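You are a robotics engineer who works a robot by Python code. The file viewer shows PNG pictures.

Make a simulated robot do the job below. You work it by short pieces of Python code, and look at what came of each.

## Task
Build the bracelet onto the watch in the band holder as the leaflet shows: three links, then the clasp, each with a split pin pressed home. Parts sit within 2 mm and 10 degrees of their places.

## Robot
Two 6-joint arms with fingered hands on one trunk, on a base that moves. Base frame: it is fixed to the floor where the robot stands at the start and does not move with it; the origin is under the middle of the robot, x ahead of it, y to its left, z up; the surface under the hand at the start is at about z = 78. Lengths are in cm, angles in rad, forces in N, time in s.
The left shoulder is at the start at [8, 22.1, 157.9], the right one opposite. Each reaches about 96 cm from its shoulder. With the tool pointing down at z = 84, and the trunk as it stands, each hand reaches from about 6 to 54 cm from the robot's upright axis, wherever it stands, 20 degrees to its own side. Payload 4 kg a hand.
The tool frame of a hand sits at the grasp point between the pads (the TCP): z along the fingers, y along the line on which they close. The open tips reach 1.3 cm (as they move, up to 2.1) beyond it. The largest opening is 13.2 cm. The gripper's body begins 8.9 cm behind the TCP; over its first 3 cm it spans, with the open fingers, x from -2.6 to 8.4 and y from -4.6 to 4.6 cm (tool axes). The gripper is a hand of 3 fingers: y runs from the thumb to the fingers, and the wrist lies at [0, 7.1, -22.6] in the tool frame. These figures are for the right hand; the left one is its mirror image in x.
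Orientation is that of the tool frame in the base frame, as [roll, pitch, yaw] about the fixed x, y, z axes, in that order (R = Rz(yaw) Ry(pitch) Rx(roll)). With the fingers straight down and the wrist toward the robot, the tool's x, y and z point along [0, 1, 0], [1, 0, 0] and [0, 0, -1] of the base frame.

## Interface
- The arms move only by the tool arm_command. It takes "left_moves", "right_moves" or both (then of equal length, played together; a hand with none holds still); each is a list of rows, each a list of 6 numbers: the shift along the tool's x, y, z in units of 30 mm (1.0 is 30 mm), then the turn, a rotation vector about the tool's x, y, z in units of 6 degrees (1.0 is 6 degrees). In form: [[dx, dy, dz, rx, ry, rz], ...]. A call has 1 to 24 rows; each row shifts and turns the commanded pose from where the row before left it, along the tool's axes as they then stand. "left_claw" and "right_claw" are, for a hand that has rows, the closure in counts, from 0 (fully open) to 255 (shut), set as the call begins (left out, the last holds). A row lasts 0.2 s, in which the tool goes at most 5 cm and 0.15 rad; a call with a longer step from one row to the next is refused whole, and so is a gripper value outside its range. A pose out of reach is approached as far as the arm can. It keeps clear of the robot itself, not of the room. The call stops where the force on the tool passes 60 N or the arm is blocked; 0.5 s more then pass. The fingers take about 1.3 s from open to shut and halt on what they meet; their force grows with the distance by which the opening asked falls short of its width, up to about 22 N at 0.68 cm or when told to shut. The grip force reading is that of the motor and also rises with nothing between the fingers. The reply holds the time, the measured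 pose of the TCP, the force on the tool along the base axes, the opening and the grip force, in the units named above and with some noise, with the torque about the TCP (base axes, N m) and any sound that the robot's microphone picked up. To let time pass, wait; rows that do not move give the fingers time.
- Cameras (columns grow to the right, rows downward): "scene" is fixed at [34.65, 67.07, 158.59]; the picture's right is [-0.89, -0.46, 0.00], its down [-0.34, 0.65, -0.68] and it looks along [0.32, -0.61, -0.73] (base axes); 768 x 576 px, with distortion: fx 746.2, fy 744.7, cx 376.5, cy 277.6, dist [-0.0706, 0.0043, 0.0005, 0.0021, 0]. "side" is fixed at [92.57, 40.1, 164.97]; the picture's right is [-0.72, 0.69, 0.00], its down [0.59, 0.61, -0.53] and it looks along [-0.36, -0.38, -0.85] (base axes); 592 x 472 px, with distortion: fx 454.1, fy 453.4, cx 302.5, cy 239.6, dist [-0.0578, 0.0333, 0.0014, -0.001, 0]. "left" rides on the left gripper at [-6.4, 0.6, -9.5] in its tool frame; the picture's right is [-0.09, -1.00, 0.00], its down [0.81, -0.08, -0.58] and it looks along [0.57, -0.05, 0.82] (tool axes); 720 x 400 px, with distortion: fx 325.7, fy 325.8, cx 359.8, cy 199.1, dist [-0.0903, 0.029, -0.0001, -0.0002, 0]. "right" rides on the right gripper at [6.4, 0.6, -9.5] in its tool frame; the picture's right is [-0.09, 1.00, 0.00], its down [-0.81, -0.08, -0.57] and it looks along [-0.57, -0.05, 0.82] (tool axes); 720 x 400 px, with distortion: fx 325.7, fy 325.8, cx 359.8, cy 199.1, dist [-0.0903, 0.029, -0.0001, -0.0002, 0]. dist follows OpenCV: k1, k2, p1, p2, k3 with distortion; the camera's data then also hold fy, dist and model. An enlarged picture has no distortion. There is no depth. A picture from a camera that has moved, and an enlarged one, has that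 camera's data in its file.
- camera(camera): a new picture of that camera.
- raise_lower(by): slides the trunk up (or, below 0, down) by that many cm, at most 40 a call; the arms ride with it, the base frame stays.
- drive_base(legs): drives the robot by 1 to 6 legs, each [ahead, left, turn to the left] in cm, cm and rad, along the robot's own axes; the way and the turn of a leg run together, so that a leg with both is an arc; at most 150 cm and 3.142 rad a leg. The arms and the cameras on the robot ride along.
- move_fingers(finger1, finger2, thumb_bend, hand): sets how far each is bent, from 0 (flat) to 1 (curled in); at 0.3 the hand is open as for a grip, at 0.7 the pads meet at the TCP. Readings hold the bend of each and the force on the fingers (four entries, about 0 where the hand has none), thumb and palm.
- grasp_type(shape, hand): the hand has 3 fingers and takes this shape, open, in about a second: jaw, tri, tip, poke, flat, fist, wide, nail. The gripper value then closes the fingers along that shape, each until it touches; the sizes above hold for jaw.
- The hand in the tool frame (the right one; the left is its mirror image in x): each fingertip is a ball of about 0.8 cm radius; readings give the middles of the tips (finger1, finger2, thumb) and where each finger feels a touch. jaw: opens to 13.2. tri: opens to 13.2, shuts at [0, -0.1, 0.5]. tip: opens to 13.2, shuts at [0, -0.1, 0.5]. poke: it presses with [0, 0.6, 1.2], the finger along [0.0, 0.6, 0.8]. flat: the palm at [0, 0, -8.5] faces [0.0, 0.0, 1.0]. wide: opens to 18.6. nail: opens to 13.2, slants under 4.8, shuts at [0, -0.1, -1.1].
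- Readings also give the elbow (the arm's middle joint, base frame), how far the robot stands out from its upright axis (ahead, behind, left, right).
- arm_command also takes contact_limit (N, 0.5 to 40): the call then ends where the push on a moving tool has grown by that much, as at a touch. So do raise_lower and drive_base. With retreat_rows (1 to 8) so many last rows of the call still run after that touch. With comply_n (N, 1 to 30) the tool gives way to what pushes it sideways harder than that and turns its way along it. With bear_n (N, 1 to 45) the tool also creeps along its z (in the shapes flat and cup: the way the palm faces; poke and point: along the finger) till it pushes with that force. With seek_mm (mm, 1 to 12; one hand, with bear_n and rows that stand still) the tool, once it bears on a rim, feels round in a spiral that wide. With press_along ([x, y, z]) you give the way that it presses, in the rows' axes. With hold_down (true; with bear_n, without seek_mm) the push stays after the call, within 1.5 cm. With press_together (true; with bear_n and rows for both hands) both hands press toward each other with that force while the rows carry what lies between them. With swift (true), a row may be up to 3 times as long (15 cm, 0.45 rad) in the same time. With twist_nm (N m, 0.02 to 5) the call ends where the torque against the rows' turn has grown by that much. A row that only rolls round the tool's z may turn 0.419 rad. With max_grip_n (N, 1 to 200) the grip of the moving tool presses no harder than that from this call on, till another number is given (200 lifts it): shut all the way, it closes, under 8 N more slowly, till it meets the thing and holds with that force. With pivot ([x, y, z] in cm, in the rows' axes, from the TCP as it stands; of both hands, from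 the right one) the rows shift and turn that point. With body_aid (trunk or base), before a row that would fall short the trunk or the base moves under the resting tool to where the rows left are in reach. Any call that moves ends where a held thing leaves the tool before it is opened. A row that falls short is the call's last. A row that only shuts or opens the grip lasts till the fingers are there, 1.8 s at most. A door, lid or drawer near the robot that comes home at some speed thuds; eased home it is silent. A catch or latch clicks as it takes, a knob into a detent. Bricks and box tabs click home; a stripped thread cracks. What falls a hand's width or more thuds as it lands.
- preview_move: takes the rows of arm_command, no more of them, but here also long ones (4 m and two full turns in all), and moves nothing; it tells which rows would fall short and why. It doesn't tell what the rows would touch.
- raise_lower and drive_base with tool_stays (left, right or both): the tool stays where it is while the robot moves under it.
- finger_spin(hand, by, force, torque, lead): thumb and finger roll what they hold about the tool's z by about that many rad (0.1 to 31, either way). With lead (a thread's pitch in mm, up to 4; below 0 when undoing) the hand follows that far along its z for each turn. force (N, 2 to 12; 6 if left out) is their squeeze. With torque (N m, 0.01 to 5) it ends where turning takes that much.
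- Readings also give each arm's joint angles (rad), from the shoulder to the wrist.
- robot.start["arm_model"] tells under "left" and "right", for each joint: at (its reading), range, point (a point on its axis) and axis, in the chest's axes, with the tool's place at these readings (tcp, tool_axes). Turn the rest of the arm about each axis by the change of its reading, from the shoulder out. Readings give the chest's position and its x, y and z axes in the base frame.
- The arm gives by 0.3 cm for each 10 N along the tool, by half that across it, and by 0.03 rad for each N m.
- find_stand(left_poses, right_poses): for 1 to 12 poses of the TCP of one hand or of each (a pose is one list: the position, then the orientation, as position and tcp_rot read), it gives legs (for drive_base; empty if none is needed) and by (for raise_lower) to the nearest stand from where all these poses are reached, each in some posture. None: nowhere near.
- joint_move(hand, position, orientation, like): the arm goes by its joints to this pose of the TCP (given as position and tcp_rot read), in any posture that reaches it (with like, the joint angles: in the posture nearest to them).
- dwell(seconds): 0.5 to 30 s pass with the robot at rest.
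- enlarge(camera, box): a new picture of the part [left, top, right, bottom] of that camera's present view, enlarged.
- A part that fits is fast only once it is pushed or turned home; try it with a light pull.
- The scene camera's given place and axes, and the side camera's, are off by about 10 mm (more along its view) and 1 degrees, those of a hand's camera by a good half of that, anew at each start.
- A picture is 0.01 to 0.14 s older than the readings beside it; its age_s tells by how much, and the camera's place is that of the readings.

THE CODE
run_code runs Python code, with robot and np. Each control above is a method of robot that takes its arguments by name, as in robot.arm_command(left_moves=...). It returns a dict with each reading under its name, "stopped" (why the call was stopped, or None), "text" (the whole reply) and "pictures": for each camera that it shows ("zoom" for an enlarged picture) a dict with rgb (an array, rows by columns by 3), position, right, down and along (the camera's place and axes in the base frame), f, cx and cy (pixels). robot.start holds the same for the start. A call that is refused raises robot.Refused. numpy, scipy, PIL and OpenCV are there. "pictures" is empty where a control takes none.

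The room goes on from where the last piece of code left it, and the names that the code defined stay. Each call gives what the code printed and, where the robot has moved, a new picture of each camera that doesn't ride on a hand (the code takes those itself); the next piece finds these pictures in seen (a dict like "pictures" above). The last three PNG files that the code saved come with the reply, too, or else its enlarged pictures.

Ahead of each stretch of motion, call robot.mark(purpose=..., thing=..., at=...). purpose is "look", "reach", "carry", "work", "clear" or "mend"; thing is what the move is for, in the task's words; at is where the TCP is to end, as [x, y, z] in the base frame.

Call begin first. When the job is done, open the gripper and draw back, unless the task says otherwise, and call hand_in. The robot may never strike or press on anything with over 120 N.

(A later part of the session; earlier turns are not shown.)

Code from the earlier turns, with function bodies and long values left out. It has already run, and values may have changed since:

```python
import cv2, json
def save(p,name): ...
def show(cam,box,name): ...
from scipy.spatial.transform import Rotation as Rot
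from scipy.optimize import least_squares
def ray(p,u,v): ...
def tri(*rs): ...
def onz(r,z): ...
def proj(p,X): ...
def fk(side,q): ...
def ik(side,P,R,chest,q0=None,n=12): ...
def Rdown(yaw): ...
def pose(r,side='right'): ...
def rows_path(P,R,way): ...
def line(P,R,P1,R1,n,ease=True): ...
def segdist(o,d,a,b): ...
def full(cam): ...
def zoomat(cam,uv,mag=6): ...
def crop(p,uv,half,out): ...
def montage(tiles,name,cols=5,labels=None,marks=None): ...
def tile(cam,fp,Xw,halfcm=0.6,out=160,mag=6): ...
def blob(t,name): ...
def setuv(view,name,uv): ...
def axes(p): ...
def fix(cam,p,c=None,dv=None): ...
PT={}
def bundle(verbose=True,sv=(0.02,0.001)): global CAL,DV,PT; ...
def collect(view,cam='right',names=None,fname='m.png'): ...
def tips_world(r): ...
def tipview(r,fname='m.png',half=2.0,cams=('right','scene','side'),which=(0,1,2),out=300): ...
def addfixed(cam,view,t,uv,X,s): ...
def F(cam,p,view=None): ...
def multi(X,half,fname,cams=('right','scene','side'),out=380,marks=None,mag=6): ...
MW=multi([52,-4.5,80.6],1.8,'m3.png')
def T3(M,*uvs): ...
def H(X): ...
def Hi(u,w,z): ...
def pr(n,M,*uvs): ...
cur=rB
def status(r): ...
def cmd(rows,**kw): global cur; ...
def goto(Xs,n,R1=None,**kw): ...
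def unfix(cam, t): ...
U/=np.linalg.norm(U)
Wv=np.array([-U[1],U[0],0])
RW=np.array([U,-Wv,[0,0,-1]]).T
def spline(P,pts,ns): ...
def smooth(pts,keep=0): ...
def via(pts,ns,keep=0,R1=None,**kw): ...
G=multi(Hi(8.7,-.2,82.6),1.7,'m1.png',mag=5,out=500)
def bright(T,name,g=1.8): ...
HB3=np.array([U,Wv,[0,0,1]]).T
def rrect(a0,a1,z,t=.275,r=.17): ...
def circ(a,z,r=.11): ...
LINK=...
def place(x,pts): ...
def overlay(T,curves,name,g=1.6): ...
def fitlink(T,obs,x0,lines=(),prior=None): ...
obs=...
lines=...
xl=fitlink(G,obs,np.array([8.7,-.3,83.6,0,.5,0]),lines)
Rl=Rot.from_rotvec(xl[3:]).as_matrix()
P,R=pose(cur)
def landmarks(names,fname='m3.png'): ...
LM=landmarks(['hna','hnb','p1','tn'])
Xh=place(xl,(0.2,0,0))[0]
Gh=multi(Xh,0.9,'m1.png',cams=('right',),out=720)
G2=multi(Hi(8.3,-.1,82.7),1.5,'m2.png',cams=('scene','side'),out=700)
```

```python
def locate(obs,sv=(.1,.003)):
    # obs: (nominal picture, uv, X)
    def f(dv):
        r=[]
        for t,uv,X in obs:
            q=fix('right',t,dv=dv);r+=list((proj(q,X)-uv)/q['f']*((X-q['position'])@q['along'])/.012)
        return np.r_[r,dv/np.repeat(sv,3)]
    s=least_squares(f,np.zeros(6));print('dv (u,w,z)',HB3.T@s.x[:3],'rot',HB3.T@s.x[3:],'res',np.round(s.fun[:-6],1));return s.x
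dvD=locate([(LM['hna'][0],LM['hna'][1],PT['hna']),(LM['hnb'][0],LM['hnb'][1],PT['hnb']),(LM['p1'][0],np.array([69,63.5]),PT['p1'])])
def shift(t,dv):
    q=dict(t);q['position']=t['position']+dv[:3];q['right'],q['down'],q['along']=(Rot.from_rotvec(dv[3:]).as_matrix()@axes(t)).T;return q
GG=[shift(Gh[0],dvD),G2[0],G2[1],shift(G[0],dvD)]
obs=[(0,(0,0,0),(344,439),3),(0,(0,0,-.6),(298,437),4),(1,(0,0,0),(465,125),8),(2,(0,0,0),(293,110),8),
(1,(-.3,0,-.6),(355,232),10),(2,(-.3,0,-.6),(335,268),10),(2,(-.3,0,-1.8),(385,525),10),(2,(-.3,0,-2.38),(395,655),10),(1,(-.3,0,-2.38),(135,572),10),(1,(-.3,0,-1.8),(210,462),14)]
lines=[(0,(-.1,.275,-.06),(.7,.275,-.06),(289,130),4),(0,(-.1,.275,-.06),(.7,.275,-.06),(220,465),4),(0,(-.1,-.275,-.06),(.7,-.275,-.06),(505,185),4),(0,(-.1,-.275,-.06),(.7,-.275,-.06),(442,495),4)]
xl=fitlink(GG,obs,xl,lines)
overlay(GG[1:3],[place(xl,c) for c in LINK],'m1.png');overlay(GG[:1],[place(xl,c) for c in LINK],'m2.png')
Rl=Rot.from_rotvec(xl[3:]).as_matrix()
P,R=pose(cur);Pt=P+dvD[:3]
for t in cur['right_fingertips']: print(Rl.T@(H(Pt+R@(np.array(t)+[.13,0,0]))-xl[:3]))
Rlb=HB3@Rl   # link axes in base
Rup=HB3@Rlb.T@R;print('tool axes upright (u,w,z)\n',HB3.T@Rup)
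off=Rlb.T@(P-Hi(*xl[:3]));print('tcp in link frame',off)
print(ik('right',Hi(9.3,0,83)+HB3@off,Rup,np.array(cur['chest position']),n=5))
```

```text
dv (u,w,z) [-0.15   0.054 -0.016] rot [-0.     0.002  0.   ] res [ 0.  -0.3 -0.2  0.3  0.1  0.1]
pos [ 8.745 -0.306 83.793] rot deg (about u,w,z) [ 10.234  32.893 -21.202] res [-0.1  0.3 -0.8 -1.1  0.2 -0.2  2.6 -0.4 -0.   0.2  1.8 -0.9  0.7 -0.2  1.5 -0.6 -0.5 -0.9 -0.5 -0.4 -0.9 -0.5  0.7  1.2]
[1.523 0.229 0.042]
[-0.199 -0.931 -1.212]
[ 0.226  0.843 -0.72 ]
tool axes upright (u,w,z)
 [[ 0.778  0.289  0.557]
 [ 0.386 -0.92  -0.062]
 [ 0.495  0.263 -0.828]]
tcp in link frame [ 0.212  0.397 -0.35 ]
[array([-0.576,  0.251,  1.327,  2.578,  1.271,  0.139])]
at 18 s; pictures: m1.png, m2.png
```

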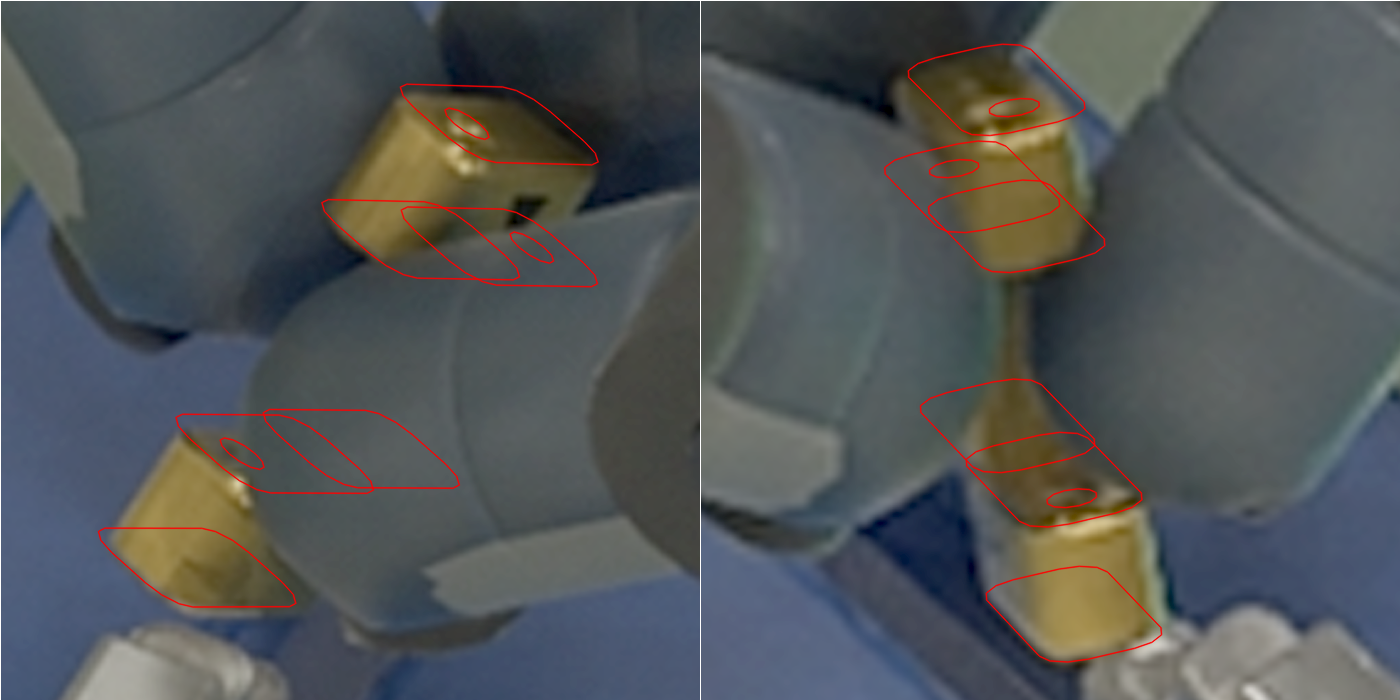

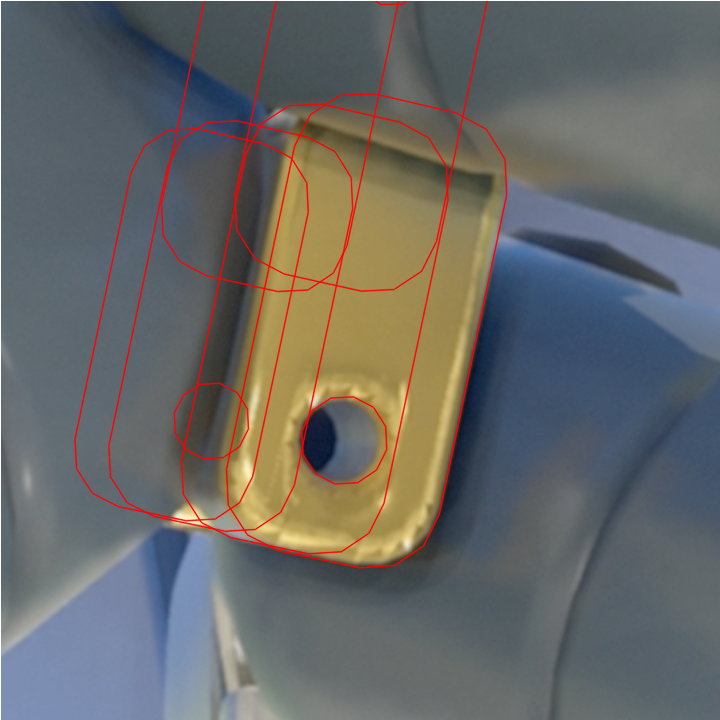

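```python
def ik_free(P,R,chest,q0):
    idx=[0,1,3,4,5,6]
    def f(x):
        q=np.zeros(7);q[idx]=x;p,r,_=fk('right',q)
        return np.r_[p+chest-P,20*Rot.from_matrix(r@R.T).as_rotvec()]
    return least_squares(f,np.array(q0)[idx]).x
qn=cur['right_joint angles'];chn=np.array(cur['chest position'])
print('now',ik_free(P,R,chn,qn),qn)
def placepose(u,w,z,roll=0,pitch=0,yaw=0):
    Rd=HB3@Rot.from_rotvec(np.radians([roll,pitch,yaw])).as_matrix()
    return Hi(u,w,z)+Rd@off,Rd@Rlb.T@R
for a in [(0,0,0),(-8,0,0),(8,0,0),(0,5,0),(0,0,-3),(0,0,3),(-6,2,-2)]:
    for dz in (0,8,-8):
        Pp,Rp=placepose(9.0,0,82.6,*a);print(a,dz,ik_free(Pp,Rp,chn+[0,0,dz],qn))
```

```text
now [-0.406  0.053  1.66  -0.321 -1.09  -2.63 ] [-0.415, 0.042, 0.0, 1.681, -0.328, -1.098, -2.623]
(0, 0, 0) 0 [-0.581  0.258  1.306 -0.568 -1.262 -2.99 ]
(0, 0, 0) 8 [-0.581  0.323  0.971 -0.636 -1.04  -2.823]
(0, 0, 0) -8 [-0.58   0.258  1.538 -0.541 -1.46  -3.115]
(-8, 0, 0) 0 [-0.547  0.327  1.22  -0.466 -1.33  -3.072]
(-8, 0, 0) 8 [-0.547  0.404  0.861 -0.517 -1.081 -2.929]
(-8, 0, 0) -8 [-0.547  0.324  1.458 -0.452 -1.54  -3.177]
(8, 0, 0) 0 [-0.616  0.196  1.365 -0.686 -1.19  -2.887]
(8, 0, 0) 8 [-0.617  0.258  1.039 -0.778 -0.994 -2.689]
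(8, 0, 0) -8 [-0.616  0.196  1.598 -0.643 -1.374 -3.037]
(0, 5, 0) 0 [-0.549  0.225  1.374 -0.489 -1.234 -3.01 ]
(0, 5, 0) 8 [-0.549  0.277  1.064 -0.552 -1.01  -2.867]
(0, 5, 0) -8 [-0.549  0.233  1.596 -0.464 -1.439 -3.119]
(0, 0, -3) 0 [-0.578  0.275  1.282 -0.581 -1.283 -2.942]
(0, 0, -3) 8 [-0.578  0.344  0.94  -0.648 -1.06  -2.772]
(0, 0, -3) -8 [-0.578  0.274  1.516 -0.557 -1.48  -3.071]
(0, 0, 3) 0 [-0.583  0.24   1.33  -0.552 -1.24  -3.038]
(0, 0, 3) 8 [-0.583  0.302  1.002 -0.622 -1.019 -2.875]
(0, 0, 3) -8 [-0.582  0.242  1.56  -0.524 -1.44  -3.161]
(-6, 2, -2) 0 [-0.541  0.307  1.257 -0.469 -1.317 -3.029]
(-6, 2, -2) 8 [-0.541  0.376  0.914 -0.52  -1.075 -2.889]
(-6, 2, -2) -8 [-0.541  0.308  1.489 -0.453 -1.526 -3.134]
at 18 s; pictures: none, as the robot has not moved
```

```python
robot.mark(purpose='mend',thing='first link (gold), turned in the pinch',at=[float(v) for v in placepose(8.9,0,82.55)[0]])
cur=robot.raise_lower(by=4);status(cur)
Pp,Rp=placepose(8.9,0,83.35)
P0,R0_=pose(cur)
way=line(P0,R0_,Pp,Rp,10)
rows=rows_path(P0,R0_,way)
pv=robot.preview_move(right_moves=rows)['text'];print(pv)
if 'every row' in pv:
    cmd(rows);print(cur['right_joint angles'])
    save(full('right'),'r.png')
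    G=multi(Hi(9.1,0,82.2),2.2,'m1.png',mag=3,out=480);montage(bright(G,'',1.5),'m1.png',3)
```

```text
t 19.1 H [ 8.924  0.041 87.32 ] rot err [ 0.002 -0.002  0.003] F [0.0, 0.8, -0.3] w 0.01 grip 6.8 stopped None
  tips [[1.17, 0.69, 0.4], [-1.24, 0.93, 0.55], [0.02, -0.45, 0.27]] bend [0.71, 0.7, 0.7] ff [1.6, 3.4, 0.0, 0.0, 3.6, 0.0] chest z 145.62
   right_touch [[0.66, 0.5, 0.39], [-0.73, 0.58, 0.41], [-0.15, 0.2, 0.31]]
every row is in reach
right fingertips at the last pose, as now bent (base frame): [[51.8, -7.9, 83.5], [50.7, -6.1, 82.3], [52.5, -6.6, 82.7]]
t 21.5 H [ 9.01   0.345 83.09 ] rot err [-0.178  0.578 -0.369] F [0.4, -0.2, 0.9] w 0.01 grip 6.5 stopped None
  tips [[1.17, 0.69, 0.4], [-1.1, 0.74, 0.5], [0.02, -0.45, 0.27]] bend [0.71, 0.7, 0.7] ff [1.7, 3.6, 0.0, 0.0, 3.6, 0.0] chest z 145.63
   right_touch [[0.56, 0.54, 0.39], [-0.63, 0.57, 0.4], [-0.2, 0.2, 0.3]]
[-0.592, 0.265, 0.0, 1.215, -0.593, -1.197, -2.932]
at 21 s; pictures: scene, side, r.png, m1.png
```

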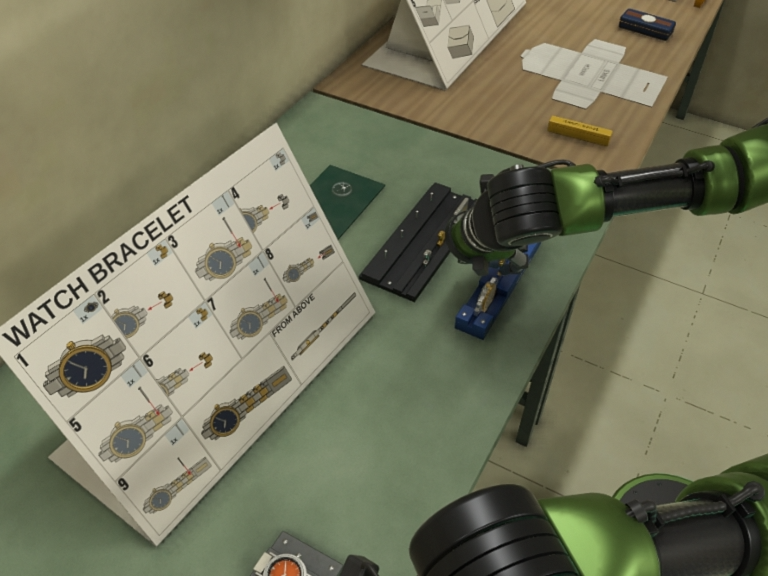

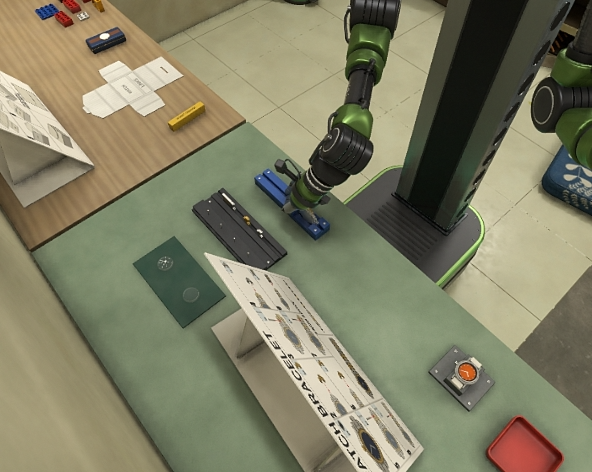

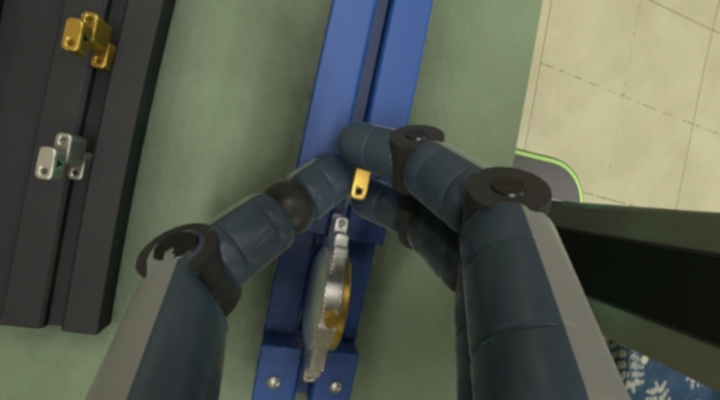

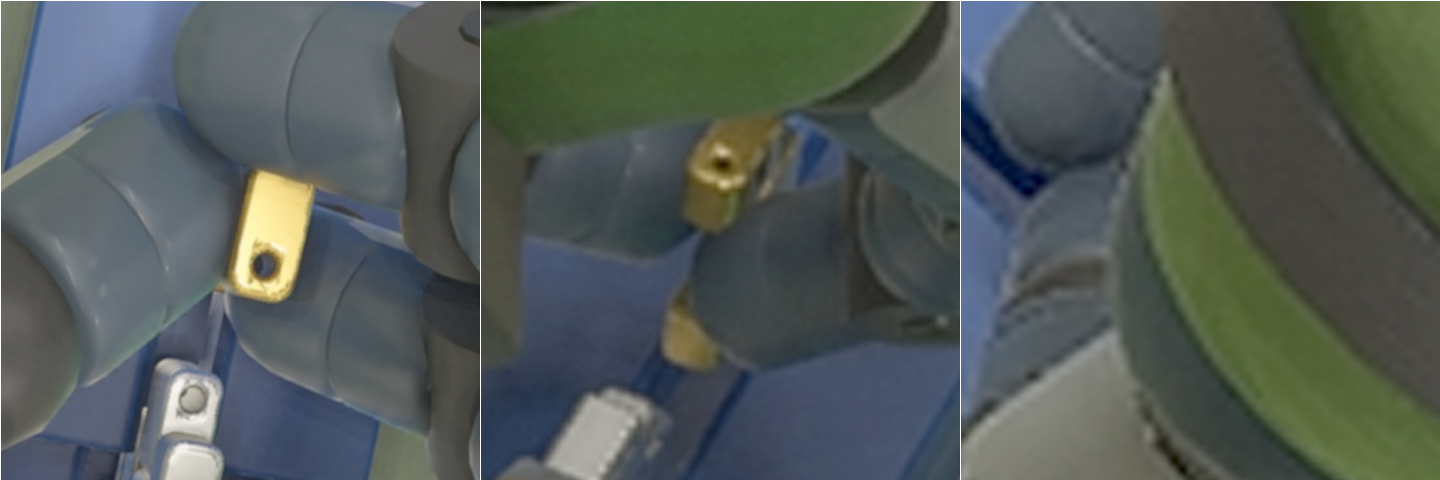

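```python
PT2={'L2':Hi(7.32,10.98,81.14),'L3':Hi(12.0,10.98,81.14),'W':Hi(7.53,-.01,81.33)}
LM=landmarks(['hna','hnb'])
fp=fix('right',full('right'))
LT={}
for k,X in PT2.items():
    z=zoomat('right',proj(fp,X));zf=fix('right',z);LT[k]=crop(z,proj(zf,X),0.6*z['f']/((X-zf['position'])@zf['along']),240)
montage(list(LT.values()),'m2.png',3,list(LT))
G=multi(Hi(8.9,0,82.4),1.4,'m1.png',cams=('right','scene'),mag=5,out=640);montage(bright(G,'',1.3),'m1.png',2)
```

```text
[('hna', array([84.07 , 86.658])), ('hnb', array([86.728, 84.769]))]
at 21 s; pictures: m3.png, m2.png, m1.png
```

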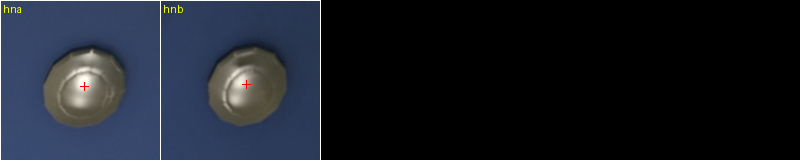

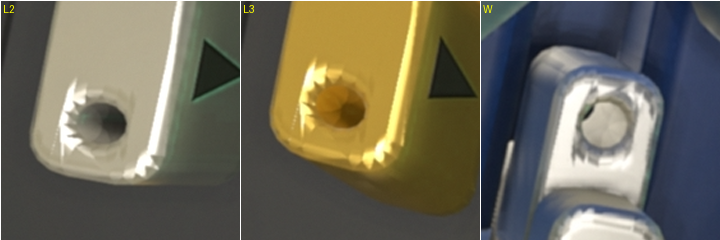

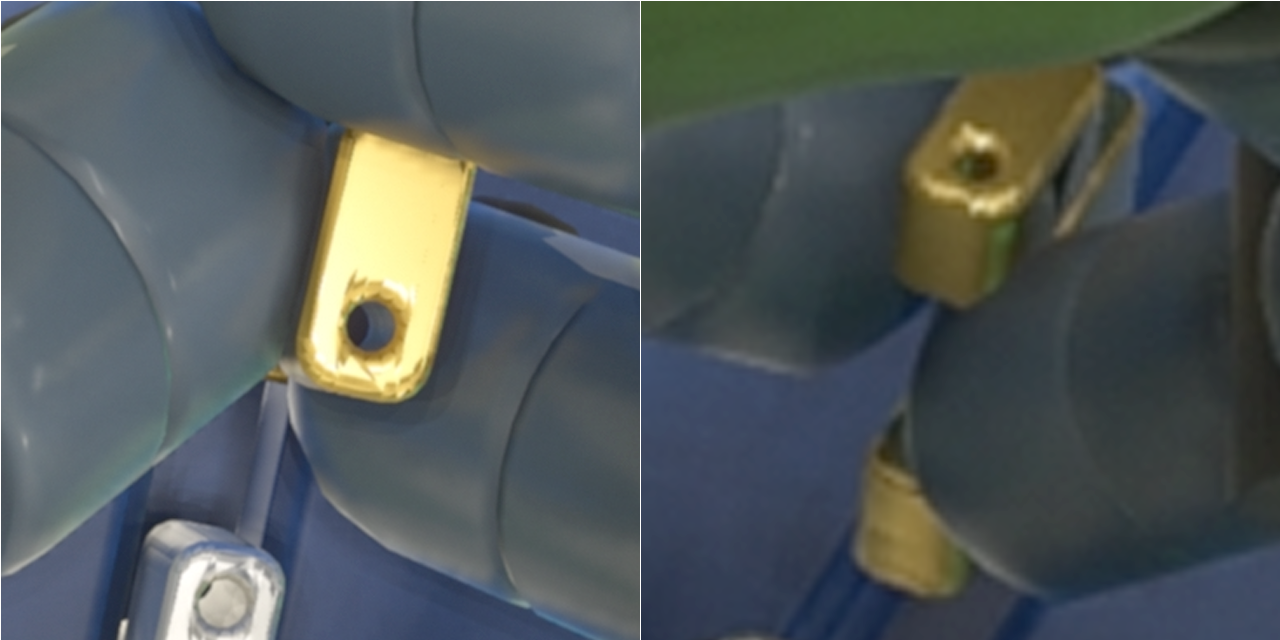

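```python
dv=locate([(LM['hna'][0],LM['hna'][1],PT['hna']),(LM['hnb'][0],LM['hnb'][1],PT['hnb']),(LT['L2'],np.array([95,123]),PT2['L2']),(LT['L3'],np.array([94,104]),PT2['L3']),(LT['W'],np.array([124,121]),PT2['W'])])
GG=[shift(G[0],dv),G[1]]
obs=[(0,(0,0,0),(375,323),2),(0,(0,0,-.6),(342,321),4),(1,(0,0,0),(336,158),4),(1,(-.3,0,-.6),(293,294),8),(1,(-.3,0,-2.38),(252,588),8),(1,(-.3,0,-1.82),(252,482),10)]
lines=[(0,(-.1,.275,-.06),(.7,.275,-.06),(343,140),3),(0,(-.1,.275,-.06),(.7,.275,-.06),(298,340),3),(0,(-.1,-.275,-.06),(.7,-.275,-.06),(475,170),3),(0,(-.1,-.275,-.06),(.7,-.275,-.06),(436,360),3)]
xl=fitlink(GG,obs,np.array([8.9,0,83.35,0,0,0]),lines)
overlay(GG,[place(xl,c) for c in LINK],'m1.png',1.3)
print('foot',[H(p) for p in place(xl,[(-.2,0,-2.4),(.75,0,-2.4)])])
```

```text
dv (u,w,z) [ 0.019  0.037 -0.137] rot [-0.003  0.003 -0.003] res [-0.5  0.2 -0.4  0.4  0.3 -0.7 -0.3  1.   0.8 -0.8]
pos [ 8.893  0.02  83.418] rot deg (about u,w,z) [-0.043  0.984 -1.289] res [-0.2  0.3  0.2  0.3  1.8 -0.5  0.5  0.2 -0.6 -0.8  1.1  1.1 -0.2 -0.1  0.2  1.4]
foot [array([ 8.651,  0.023, 81.022]), array([ 9.601,  0.001, 81.006])]
at 21 s; pictures: m1.png
```

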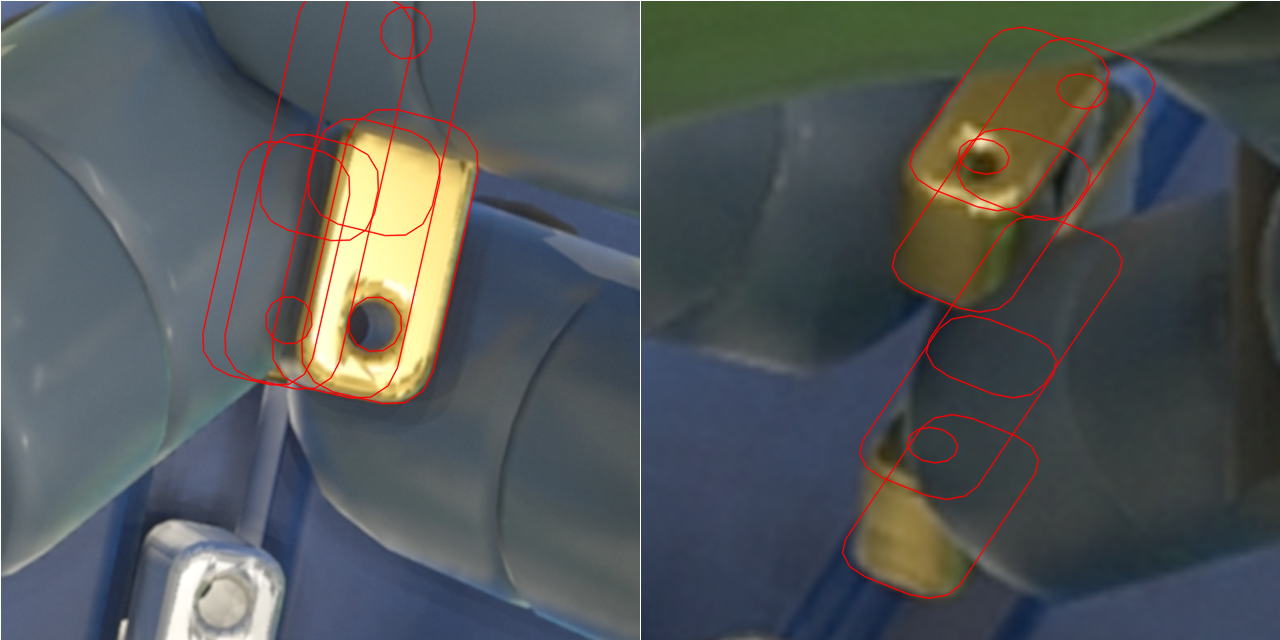

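```python
def rel(steps,**kw):
    # steps: list of (du,dw,dz) per row, in the holder's axes
    P,R=pose(cur);rows=[[float(v) for v in np.r_[R.T@(HB3@np.array(s,float))/3,0,0,0]] for s in steps]
    return cmd(rows,**kw)
r=rel([(0,-.005,-.25),(0,-.005,-.25),(0,0,-.15),(0,0,-.12),(0,0,-.1),(0,0,-.08),(0,0,-.08)],contact_limit=2.5)
G=multi(Hi(8.9,0,81.5),1.6,'m1.png',cams=('right','scene'),mag=4,out=640);montage(bright(G,'',1.3),'m1.png',2)
```

```text
t 23.3 H [ 9.005  0.465 82.31 ] rot err [-0.178  0.577 -0.368] F [-1.6, -0.3, 0.3] w 0.01 grip 5.6 stopped stopped in row 7 (right hand): the force on the tool changed by as much as was asked; the commanded pose now lies on the row's line, as far along as the tool got
  tips [[1.17, 0.69, 0.4], [-1.1, 0.74, 0.5], [0.02, -0.45, 0.27]] bend [0.71, 0.7, 0.7] ff [1.9, 3.6, 0.0, 0.0, 3.8, 0.1] chest z 145.62
   right_touch [[0.62, 0.5, 0.41], [-0.67, 0.59, 0.34], [-0.13, 0.19, 0.37]]
at 23 s; pictures: scene, side, m1.png
```

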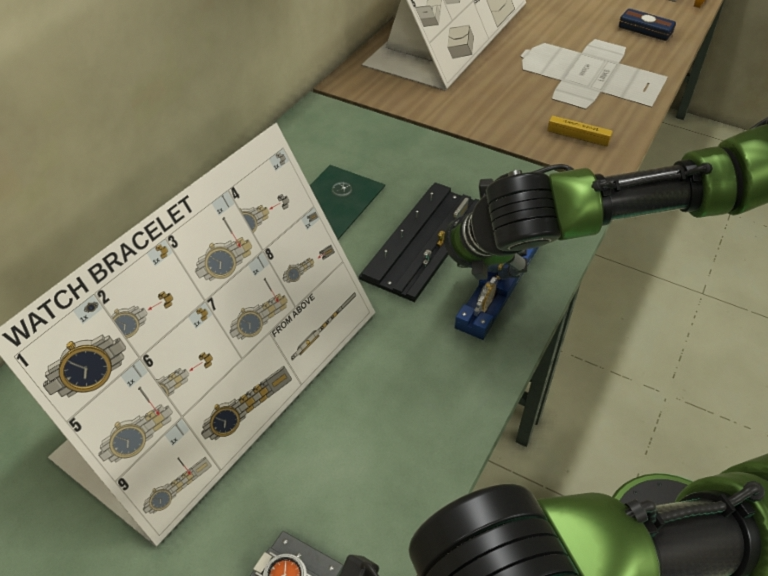

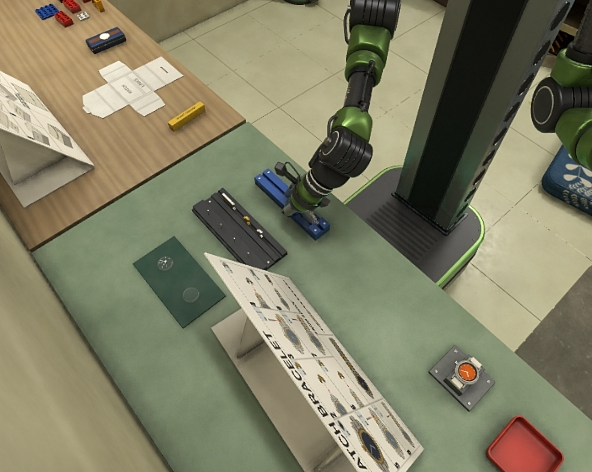

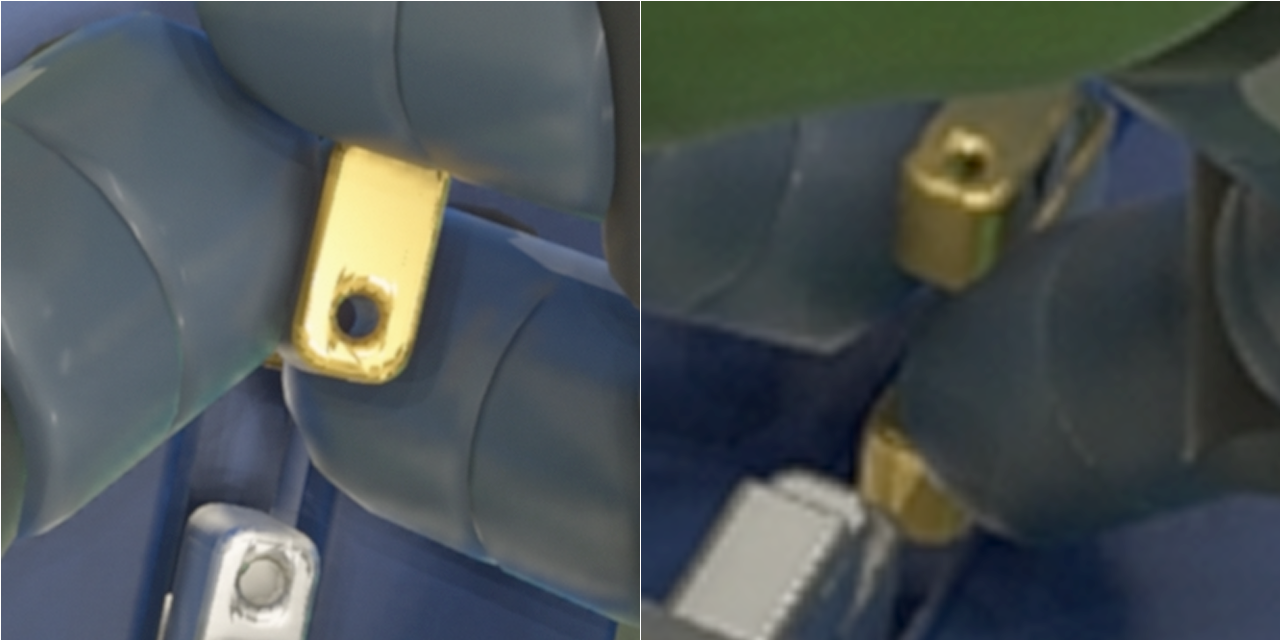

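```python
def nominal(t): 
    q=unfix('right',t);return q
dv=locate([(nominal(G[0]),np.array([262,580]),PT2['W'])],sv=(.1,.002))
print(H(tri(ray(shift(G[0],dv),361,315),ray(G[1],326,156))[0]))
r=rel([(0,-.08,-.04),(0,0,-.08),(0,0,-.08),(0,0,-.06),(0,0,-.06),(0,0,0),(0,0,0)],contact_limit=3.5)
G=multi(Hi(8.9,0,81.5),1.6,'m1.png',cams=('right','scene'),mag=4,out=640);montage(bright(G,'',1.3),'m1.png',2)
```

```text
dv (u,w,z) [-0.02   0.004  0.001] rot [ 0.  0. -0.] res [-0.  0.]
[ 8.91   0.082 82.628]
t 24.5 H [ 8.978  0.394 82.2  ] rot err [-0.178  0.577 -0.368] F [1.0, 0.0, -0.1] w 0.01 grip 5.4 stopped stopped in row 4 (right hand): the force on the tool changed by as much as was asked; the commanded pose now lies on the row's line, as far along as the tool got
  tips [[1.17, 0.69, 0.4], [-1.1, 0.74, 0.5], [0.02, -0.45, 0.27]] bend [0.71, 0.7, 0.7] ff [1.8, 3.9, 0.0, 0.0, 4.0, 0.0] chest z 145.62
   right_touch [[0.57, 0.49, 0.43], [-0.78, 0.51, 0.32], [-0.22, 0.26, 0.3]]
at 25 s; pictures: scene, side, m1.png
```

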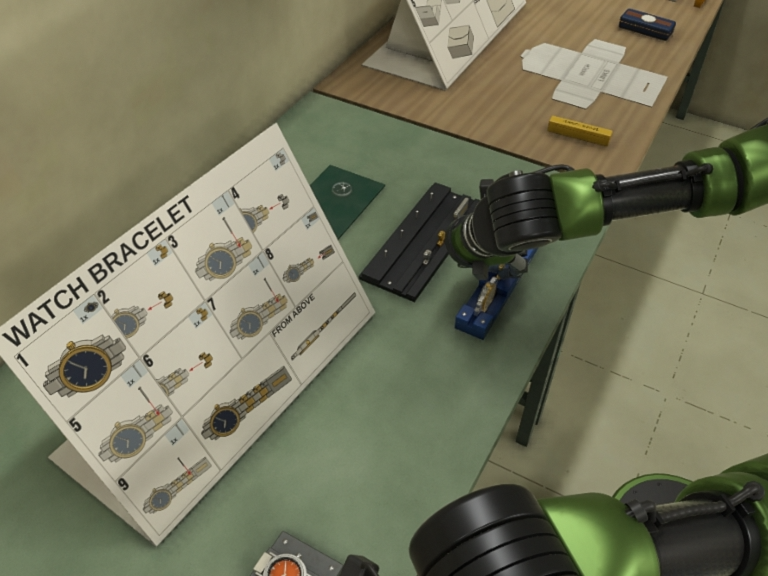

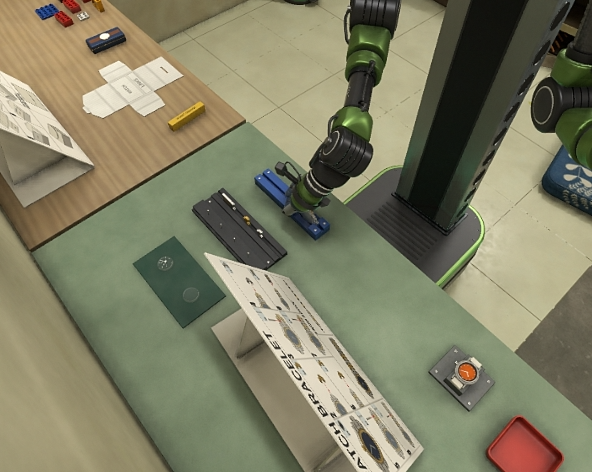

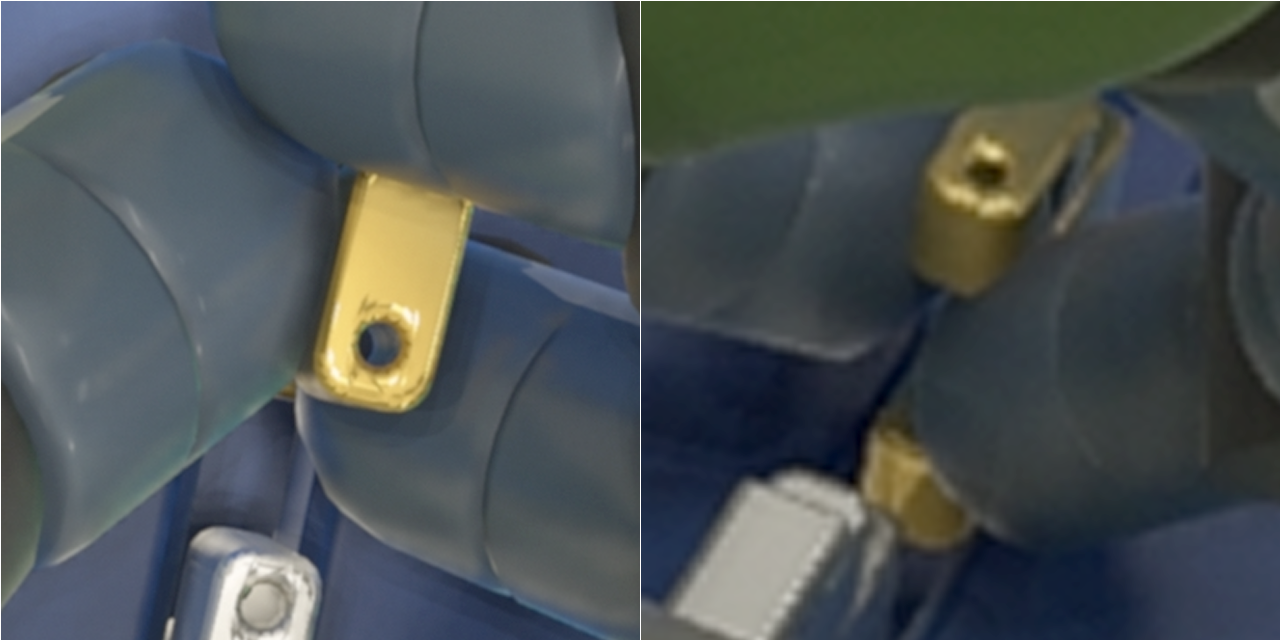

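```python
r=cmd([[0]*6],right_claw=222)
G=multi(Hi(9.1,0,81.3),2.0,'m1.png',cams=('right','scene'),mag=3,out=640);montage(bright(G,'',1.3),'m1.png',2)
```

```text
t 25.9 H [ 9.079  0.158 82.44 ] rot err [-0.177  0.577 -0.368] F [-2.4, 1.0, 5.0] w 1.72 grip 0.1 stopped None
  tips [[1.13, 1.64, 0.53], [-1.2, 1.75, 0.5], [0.0, -1.65, 0.4]] bend [0.65, 0.65, 0.65] ff [0.1, 0.0, 0.0, 0.1, 5.1, 0.0] chest z 145.66
   left_mean force [-0.09, 0.11, -0.07]
   right_mean force [-0.51, -0.4, 2.37]
   right_touch [None, None, [-0.51, -1.84, 1.39]]
at 26 s; pictures: scene, side, m1.png
```

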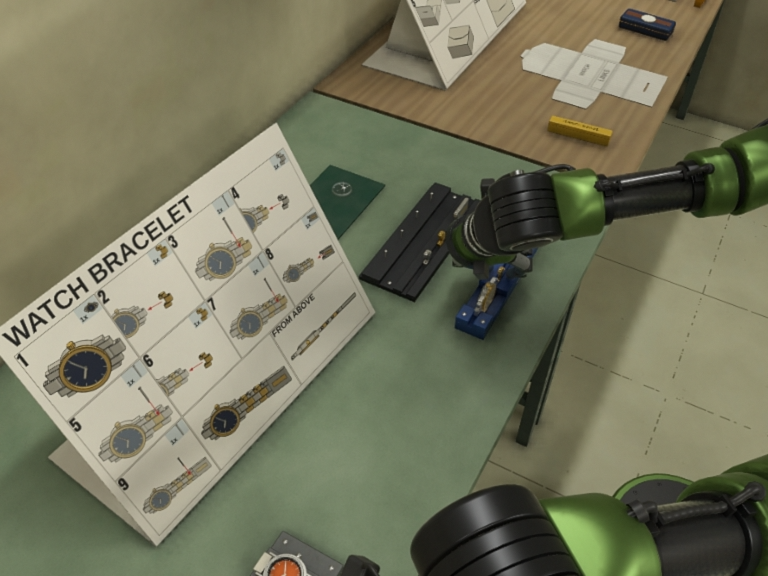

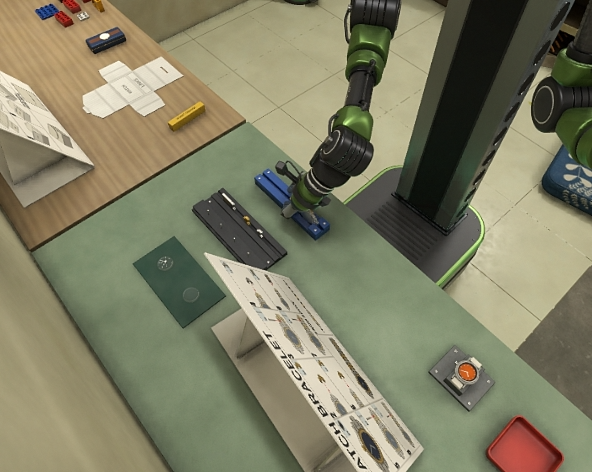

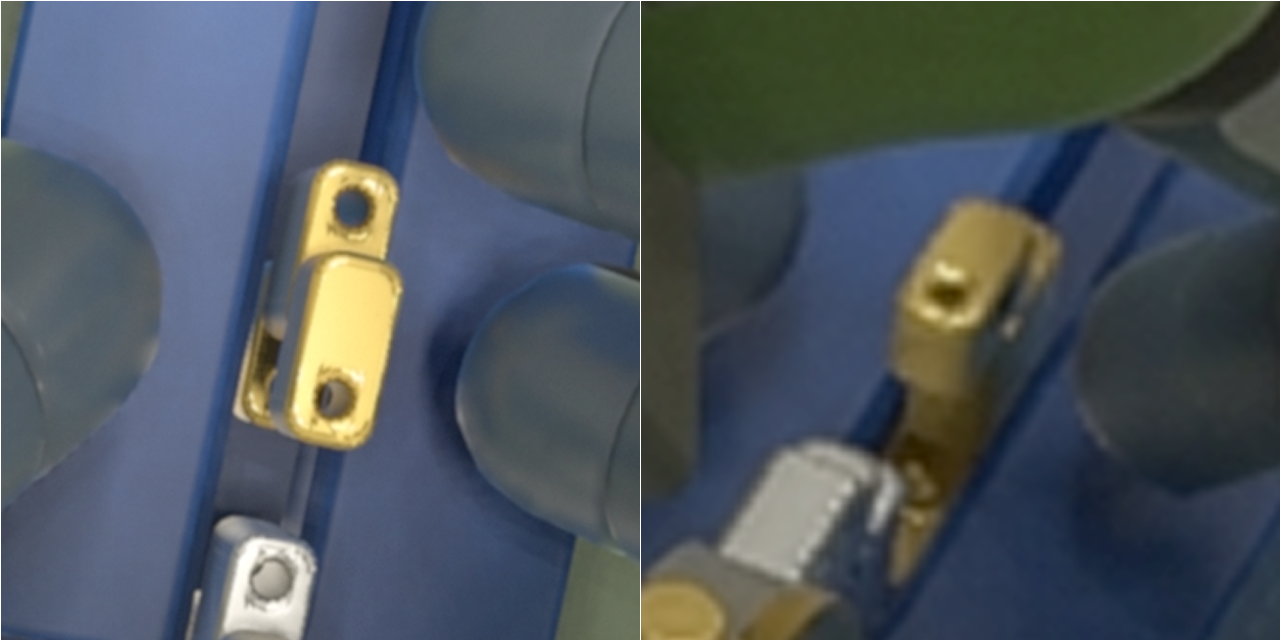

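```python
dv=locate([(nominal(G[0]),np.array([270,578]),PT2['W'])],sv=(.1,.002));g0=shift(G[0],dv)
print('top hole',H(tri(ray(g0,334,398),ray(G[1],306,287))[0]),H(onz(ray(g0,334,398),81.96)),'tongue hole',H(onz(ray(g0,352,207),81.33)))
for n,uv,z in [('front',(326,448),81.9),('rear',(353,256),81.9),('tail',(359,160),81.28),('wtail',(277,535),81.28)]: print(n,H(onz(ray(g0,*uv),z)))
h=H(pose(cur)[0])
robot.mark(purpose='reach',thing='first link (gold), to push it onto the watch',at=[float(v) for v in Hi(12.7,1.6,82.1)])
r=via([Hi(h[0],h[1],h[2]+1.6),Hi(12.3,1.4,84.6),Hi(12.7,1.6,83.3),Hi(12.7,1.6,82.15)],[2,6,2,2],keep=1) if False else None
P0,R0_=pose(cur)
ps=smooth(spline(P0,[Hi(h[0],h[1],h[2]+1.6),Hi(12.3,1.4,84.6),Hi(12.7,1.6,83.3),Hi(12.7,1.6,82.15)],[2,6,2,2]),1)
w=Rot.from_matrix(RW@R0_.T).as_rotvec();fr=np.clip((np.arange(1,13)-1.5)/7.5,0,1)
r=cmd(rows_path(P0,R0_,[(p,Rot.from_rotvec(w*f).as_matrix()@R0_) for p,f in zip(ps,fr)]))
save(full('right'),'r.png')
G=multi(Hi(9.8,0,81.5),2.4,'m1.png',mag=3,out=480);montage(bright(G,'',1.3),'m1.png',3)
```

```text
dv (u,w,z) [ 0.065  0.008 -0.008] rot [ 0. -0.  0.] res [ 0.  -0.1]
top hole [ 8.698 -0.02  81.973] [ 8.71  -0.046 81.96 ] tongue hole [ 9.898 -0.036 81.33 ]
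front [ 8.408 -0.073 81.9  ]
rear [ 9.56   0.006 81.9  ]
tail [10.2   -0.028 81.28 ]
wtail [ 7.797 -0.007 81.28 ]
t 28.9 H [12.712  1.749 82.05 ] rot err [-0.004  0.005  0.003] F [-0.6, 0.1, -0.8] w 1.68 grip 0.1 stopped None
  tips [[1.13, 1.64, 0.53], [-1.2, 1.75, 0.5], [0.03, -1.74, 0.51]] bend [0.65, 0.65, 0.65] ff [0.0, 0.0, 0.1, 0.1, 0.0, 0.1] chest z 145.65
at 29 s; pictures: scene, side, r.png, m1.png
```

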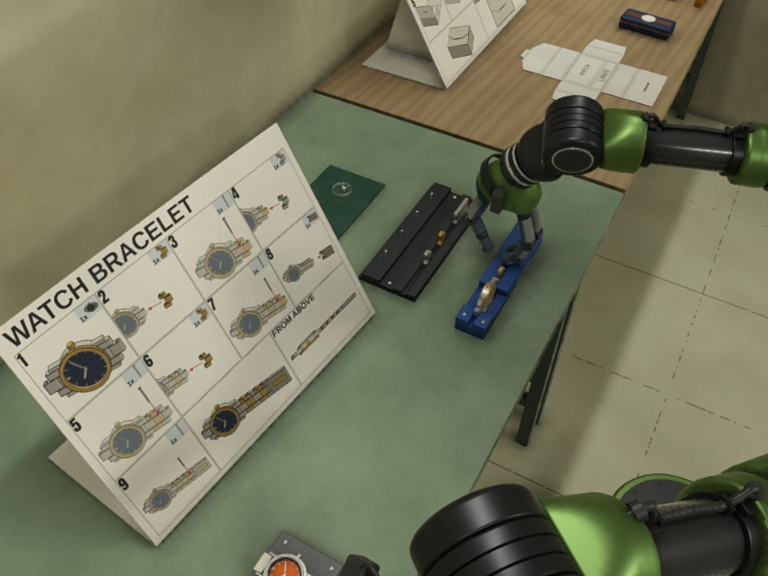

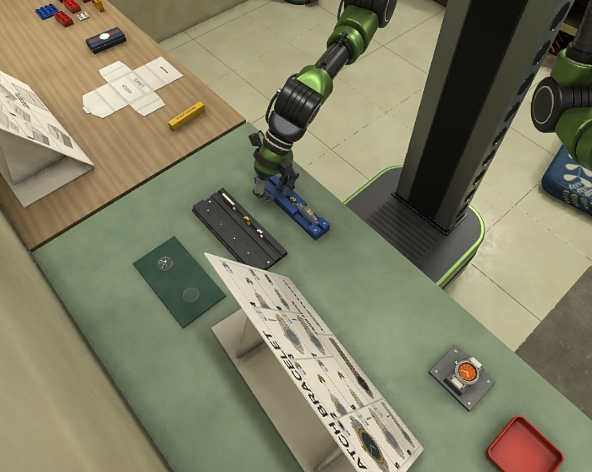

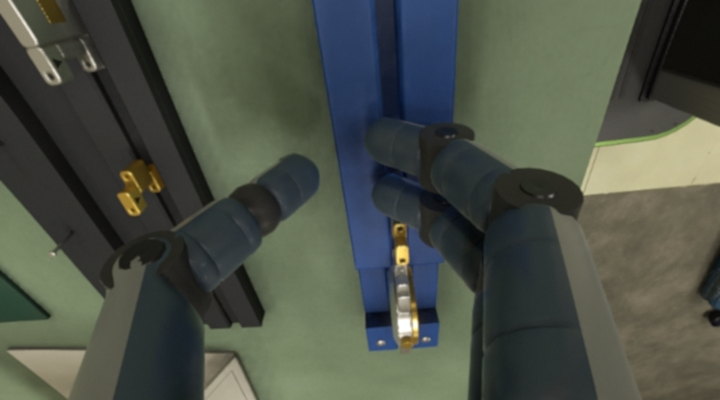

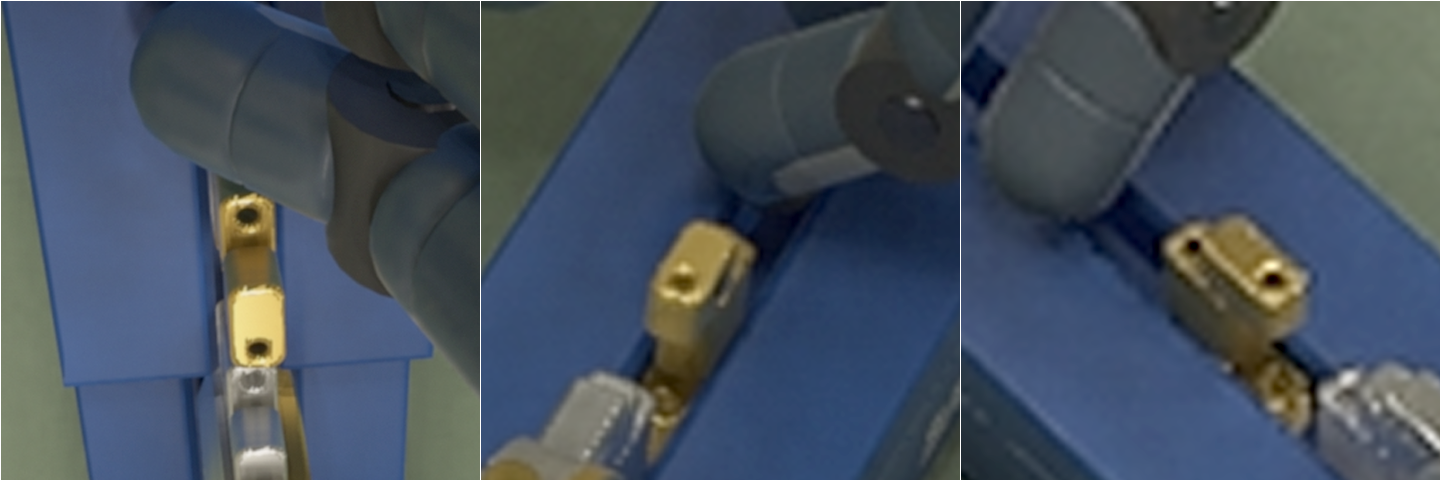

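```python
robot.mark(purpose='work',thing='first link (gold), pushed onto the watch',at=[float(v) for v in Hi(10.85,1.7,82.07)])
r=rel([(-.35,-.03,.01),(-.35,-.03,.01),(-.3,0,0),(-.25,0,0),(-.2,0,0),(-.15,0,0),(-.12,0,0)],contact_limit=5)
G=multi(Hi(8.0,0,81.6),1.6,'m1.png',mag=5,out=480,marks=[Hi(7.52,-.01,81.96),Hi(8.72,-.01,81.33)]);
LM=landmarks(['hna','hnb'])
```

```text
t 30.7 H [10.931  1.751 82.02 ] rot err [-0.002  0.005  0.003] F [-0.7, -0.5, -0.7] w 1.68 grip 0.1 stopped None
  tips [[1.13, 1.64, 0.53], [-1.2, 1.75, 0.5], [0.03, -1.74, 0.51]] bend [0.65, 0.65, 0.65] ff [0.0, 0.0, 0.0, 0.0, 0.1, 0.1] chest z 145.65
[('hna', array([81.248, 79.32 ])), ('hnb', array([80.553, 78.583]))]
at 31 s; pictures: scene, side, m1.png, m3.png
```

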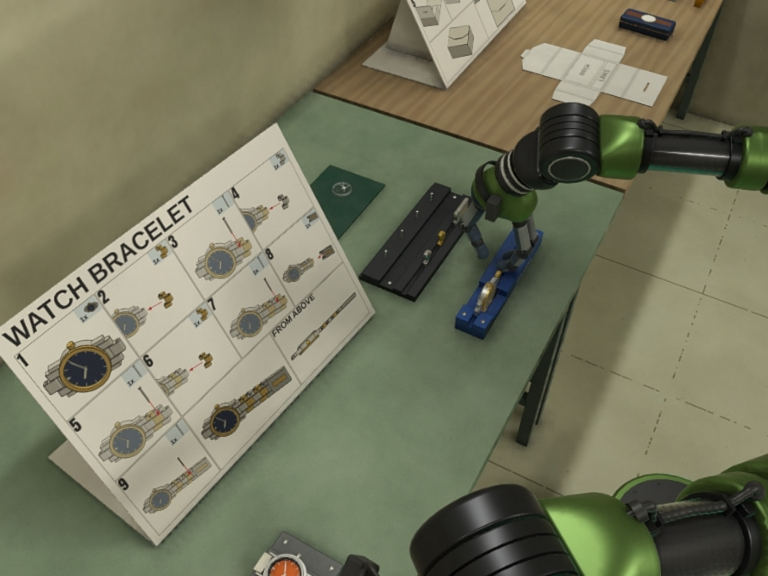

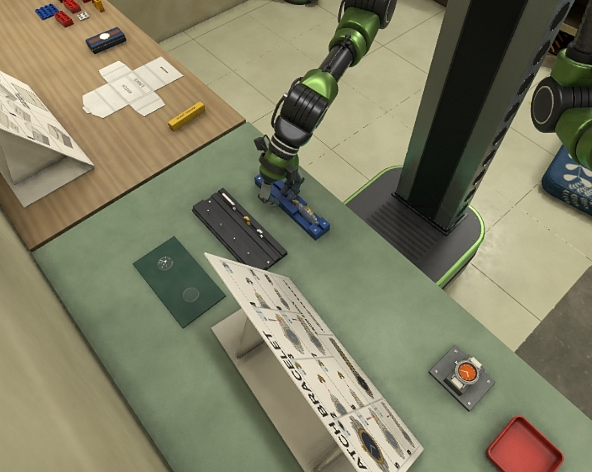

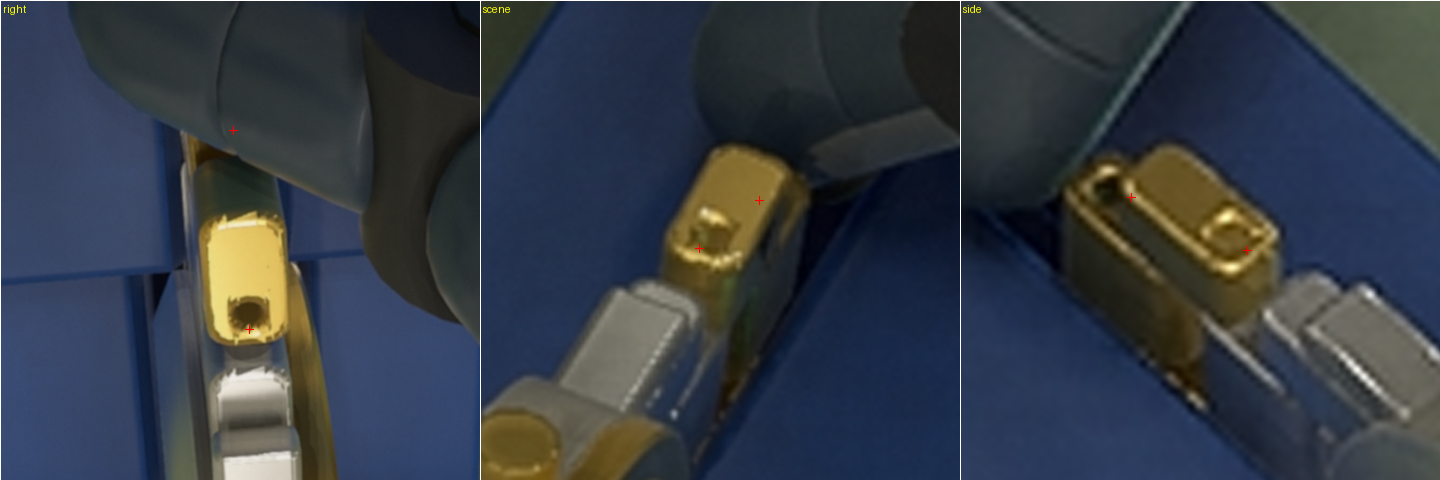

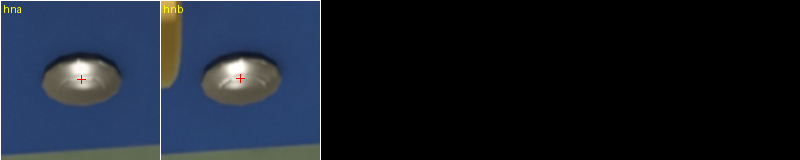

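```python
dv=locate([(LM[k][0],LM[k][1],PT[k]) for k in LM]);GG=[shift(G[0],dv),G[1],G[2]]
pr('top',GG,(249,314),(232,236),(269,232))
for n,uv,z in [('hole',(249,314),81.96),('front',(250,344),81.93),('rear',(243,213),81.92),('w knuckle rear',(252,369),81.9),('lug',(256,428),81.96)]: print(n,H(onz(ray(GG[0],*uv),z)))
print('tongue hole',H(onz(ray(GG[2],148,188),81.33)))
pr('watch hole at start',[fix('right',unfix('right',MW[0])),None,MW[2]][::2],(247,184),(181,102)) if False else None
```

```text
dv (u,w,z) [0.008 0.006 0.011] rot [-0.  0. -0.] res [-0.1 -0.2  0.1  0.2]
top [ 7.688 -0.016 81.97 ] [0.019 0.029 0.024]
hole [ 7.661 -0.004 81.96 ]
front [ 7.356 -0.004 81.93 ]
rear [ 8.509  0.003 81.92 ]
w knuckle rear [ 7.09  -0.012 81.9  ]
lug [ 6.577 -0.017 81.96 ]
tongue hole [ 8.886  0.052 81.33 ]
at 31 s; pictures: none, as the robot has not moved
```

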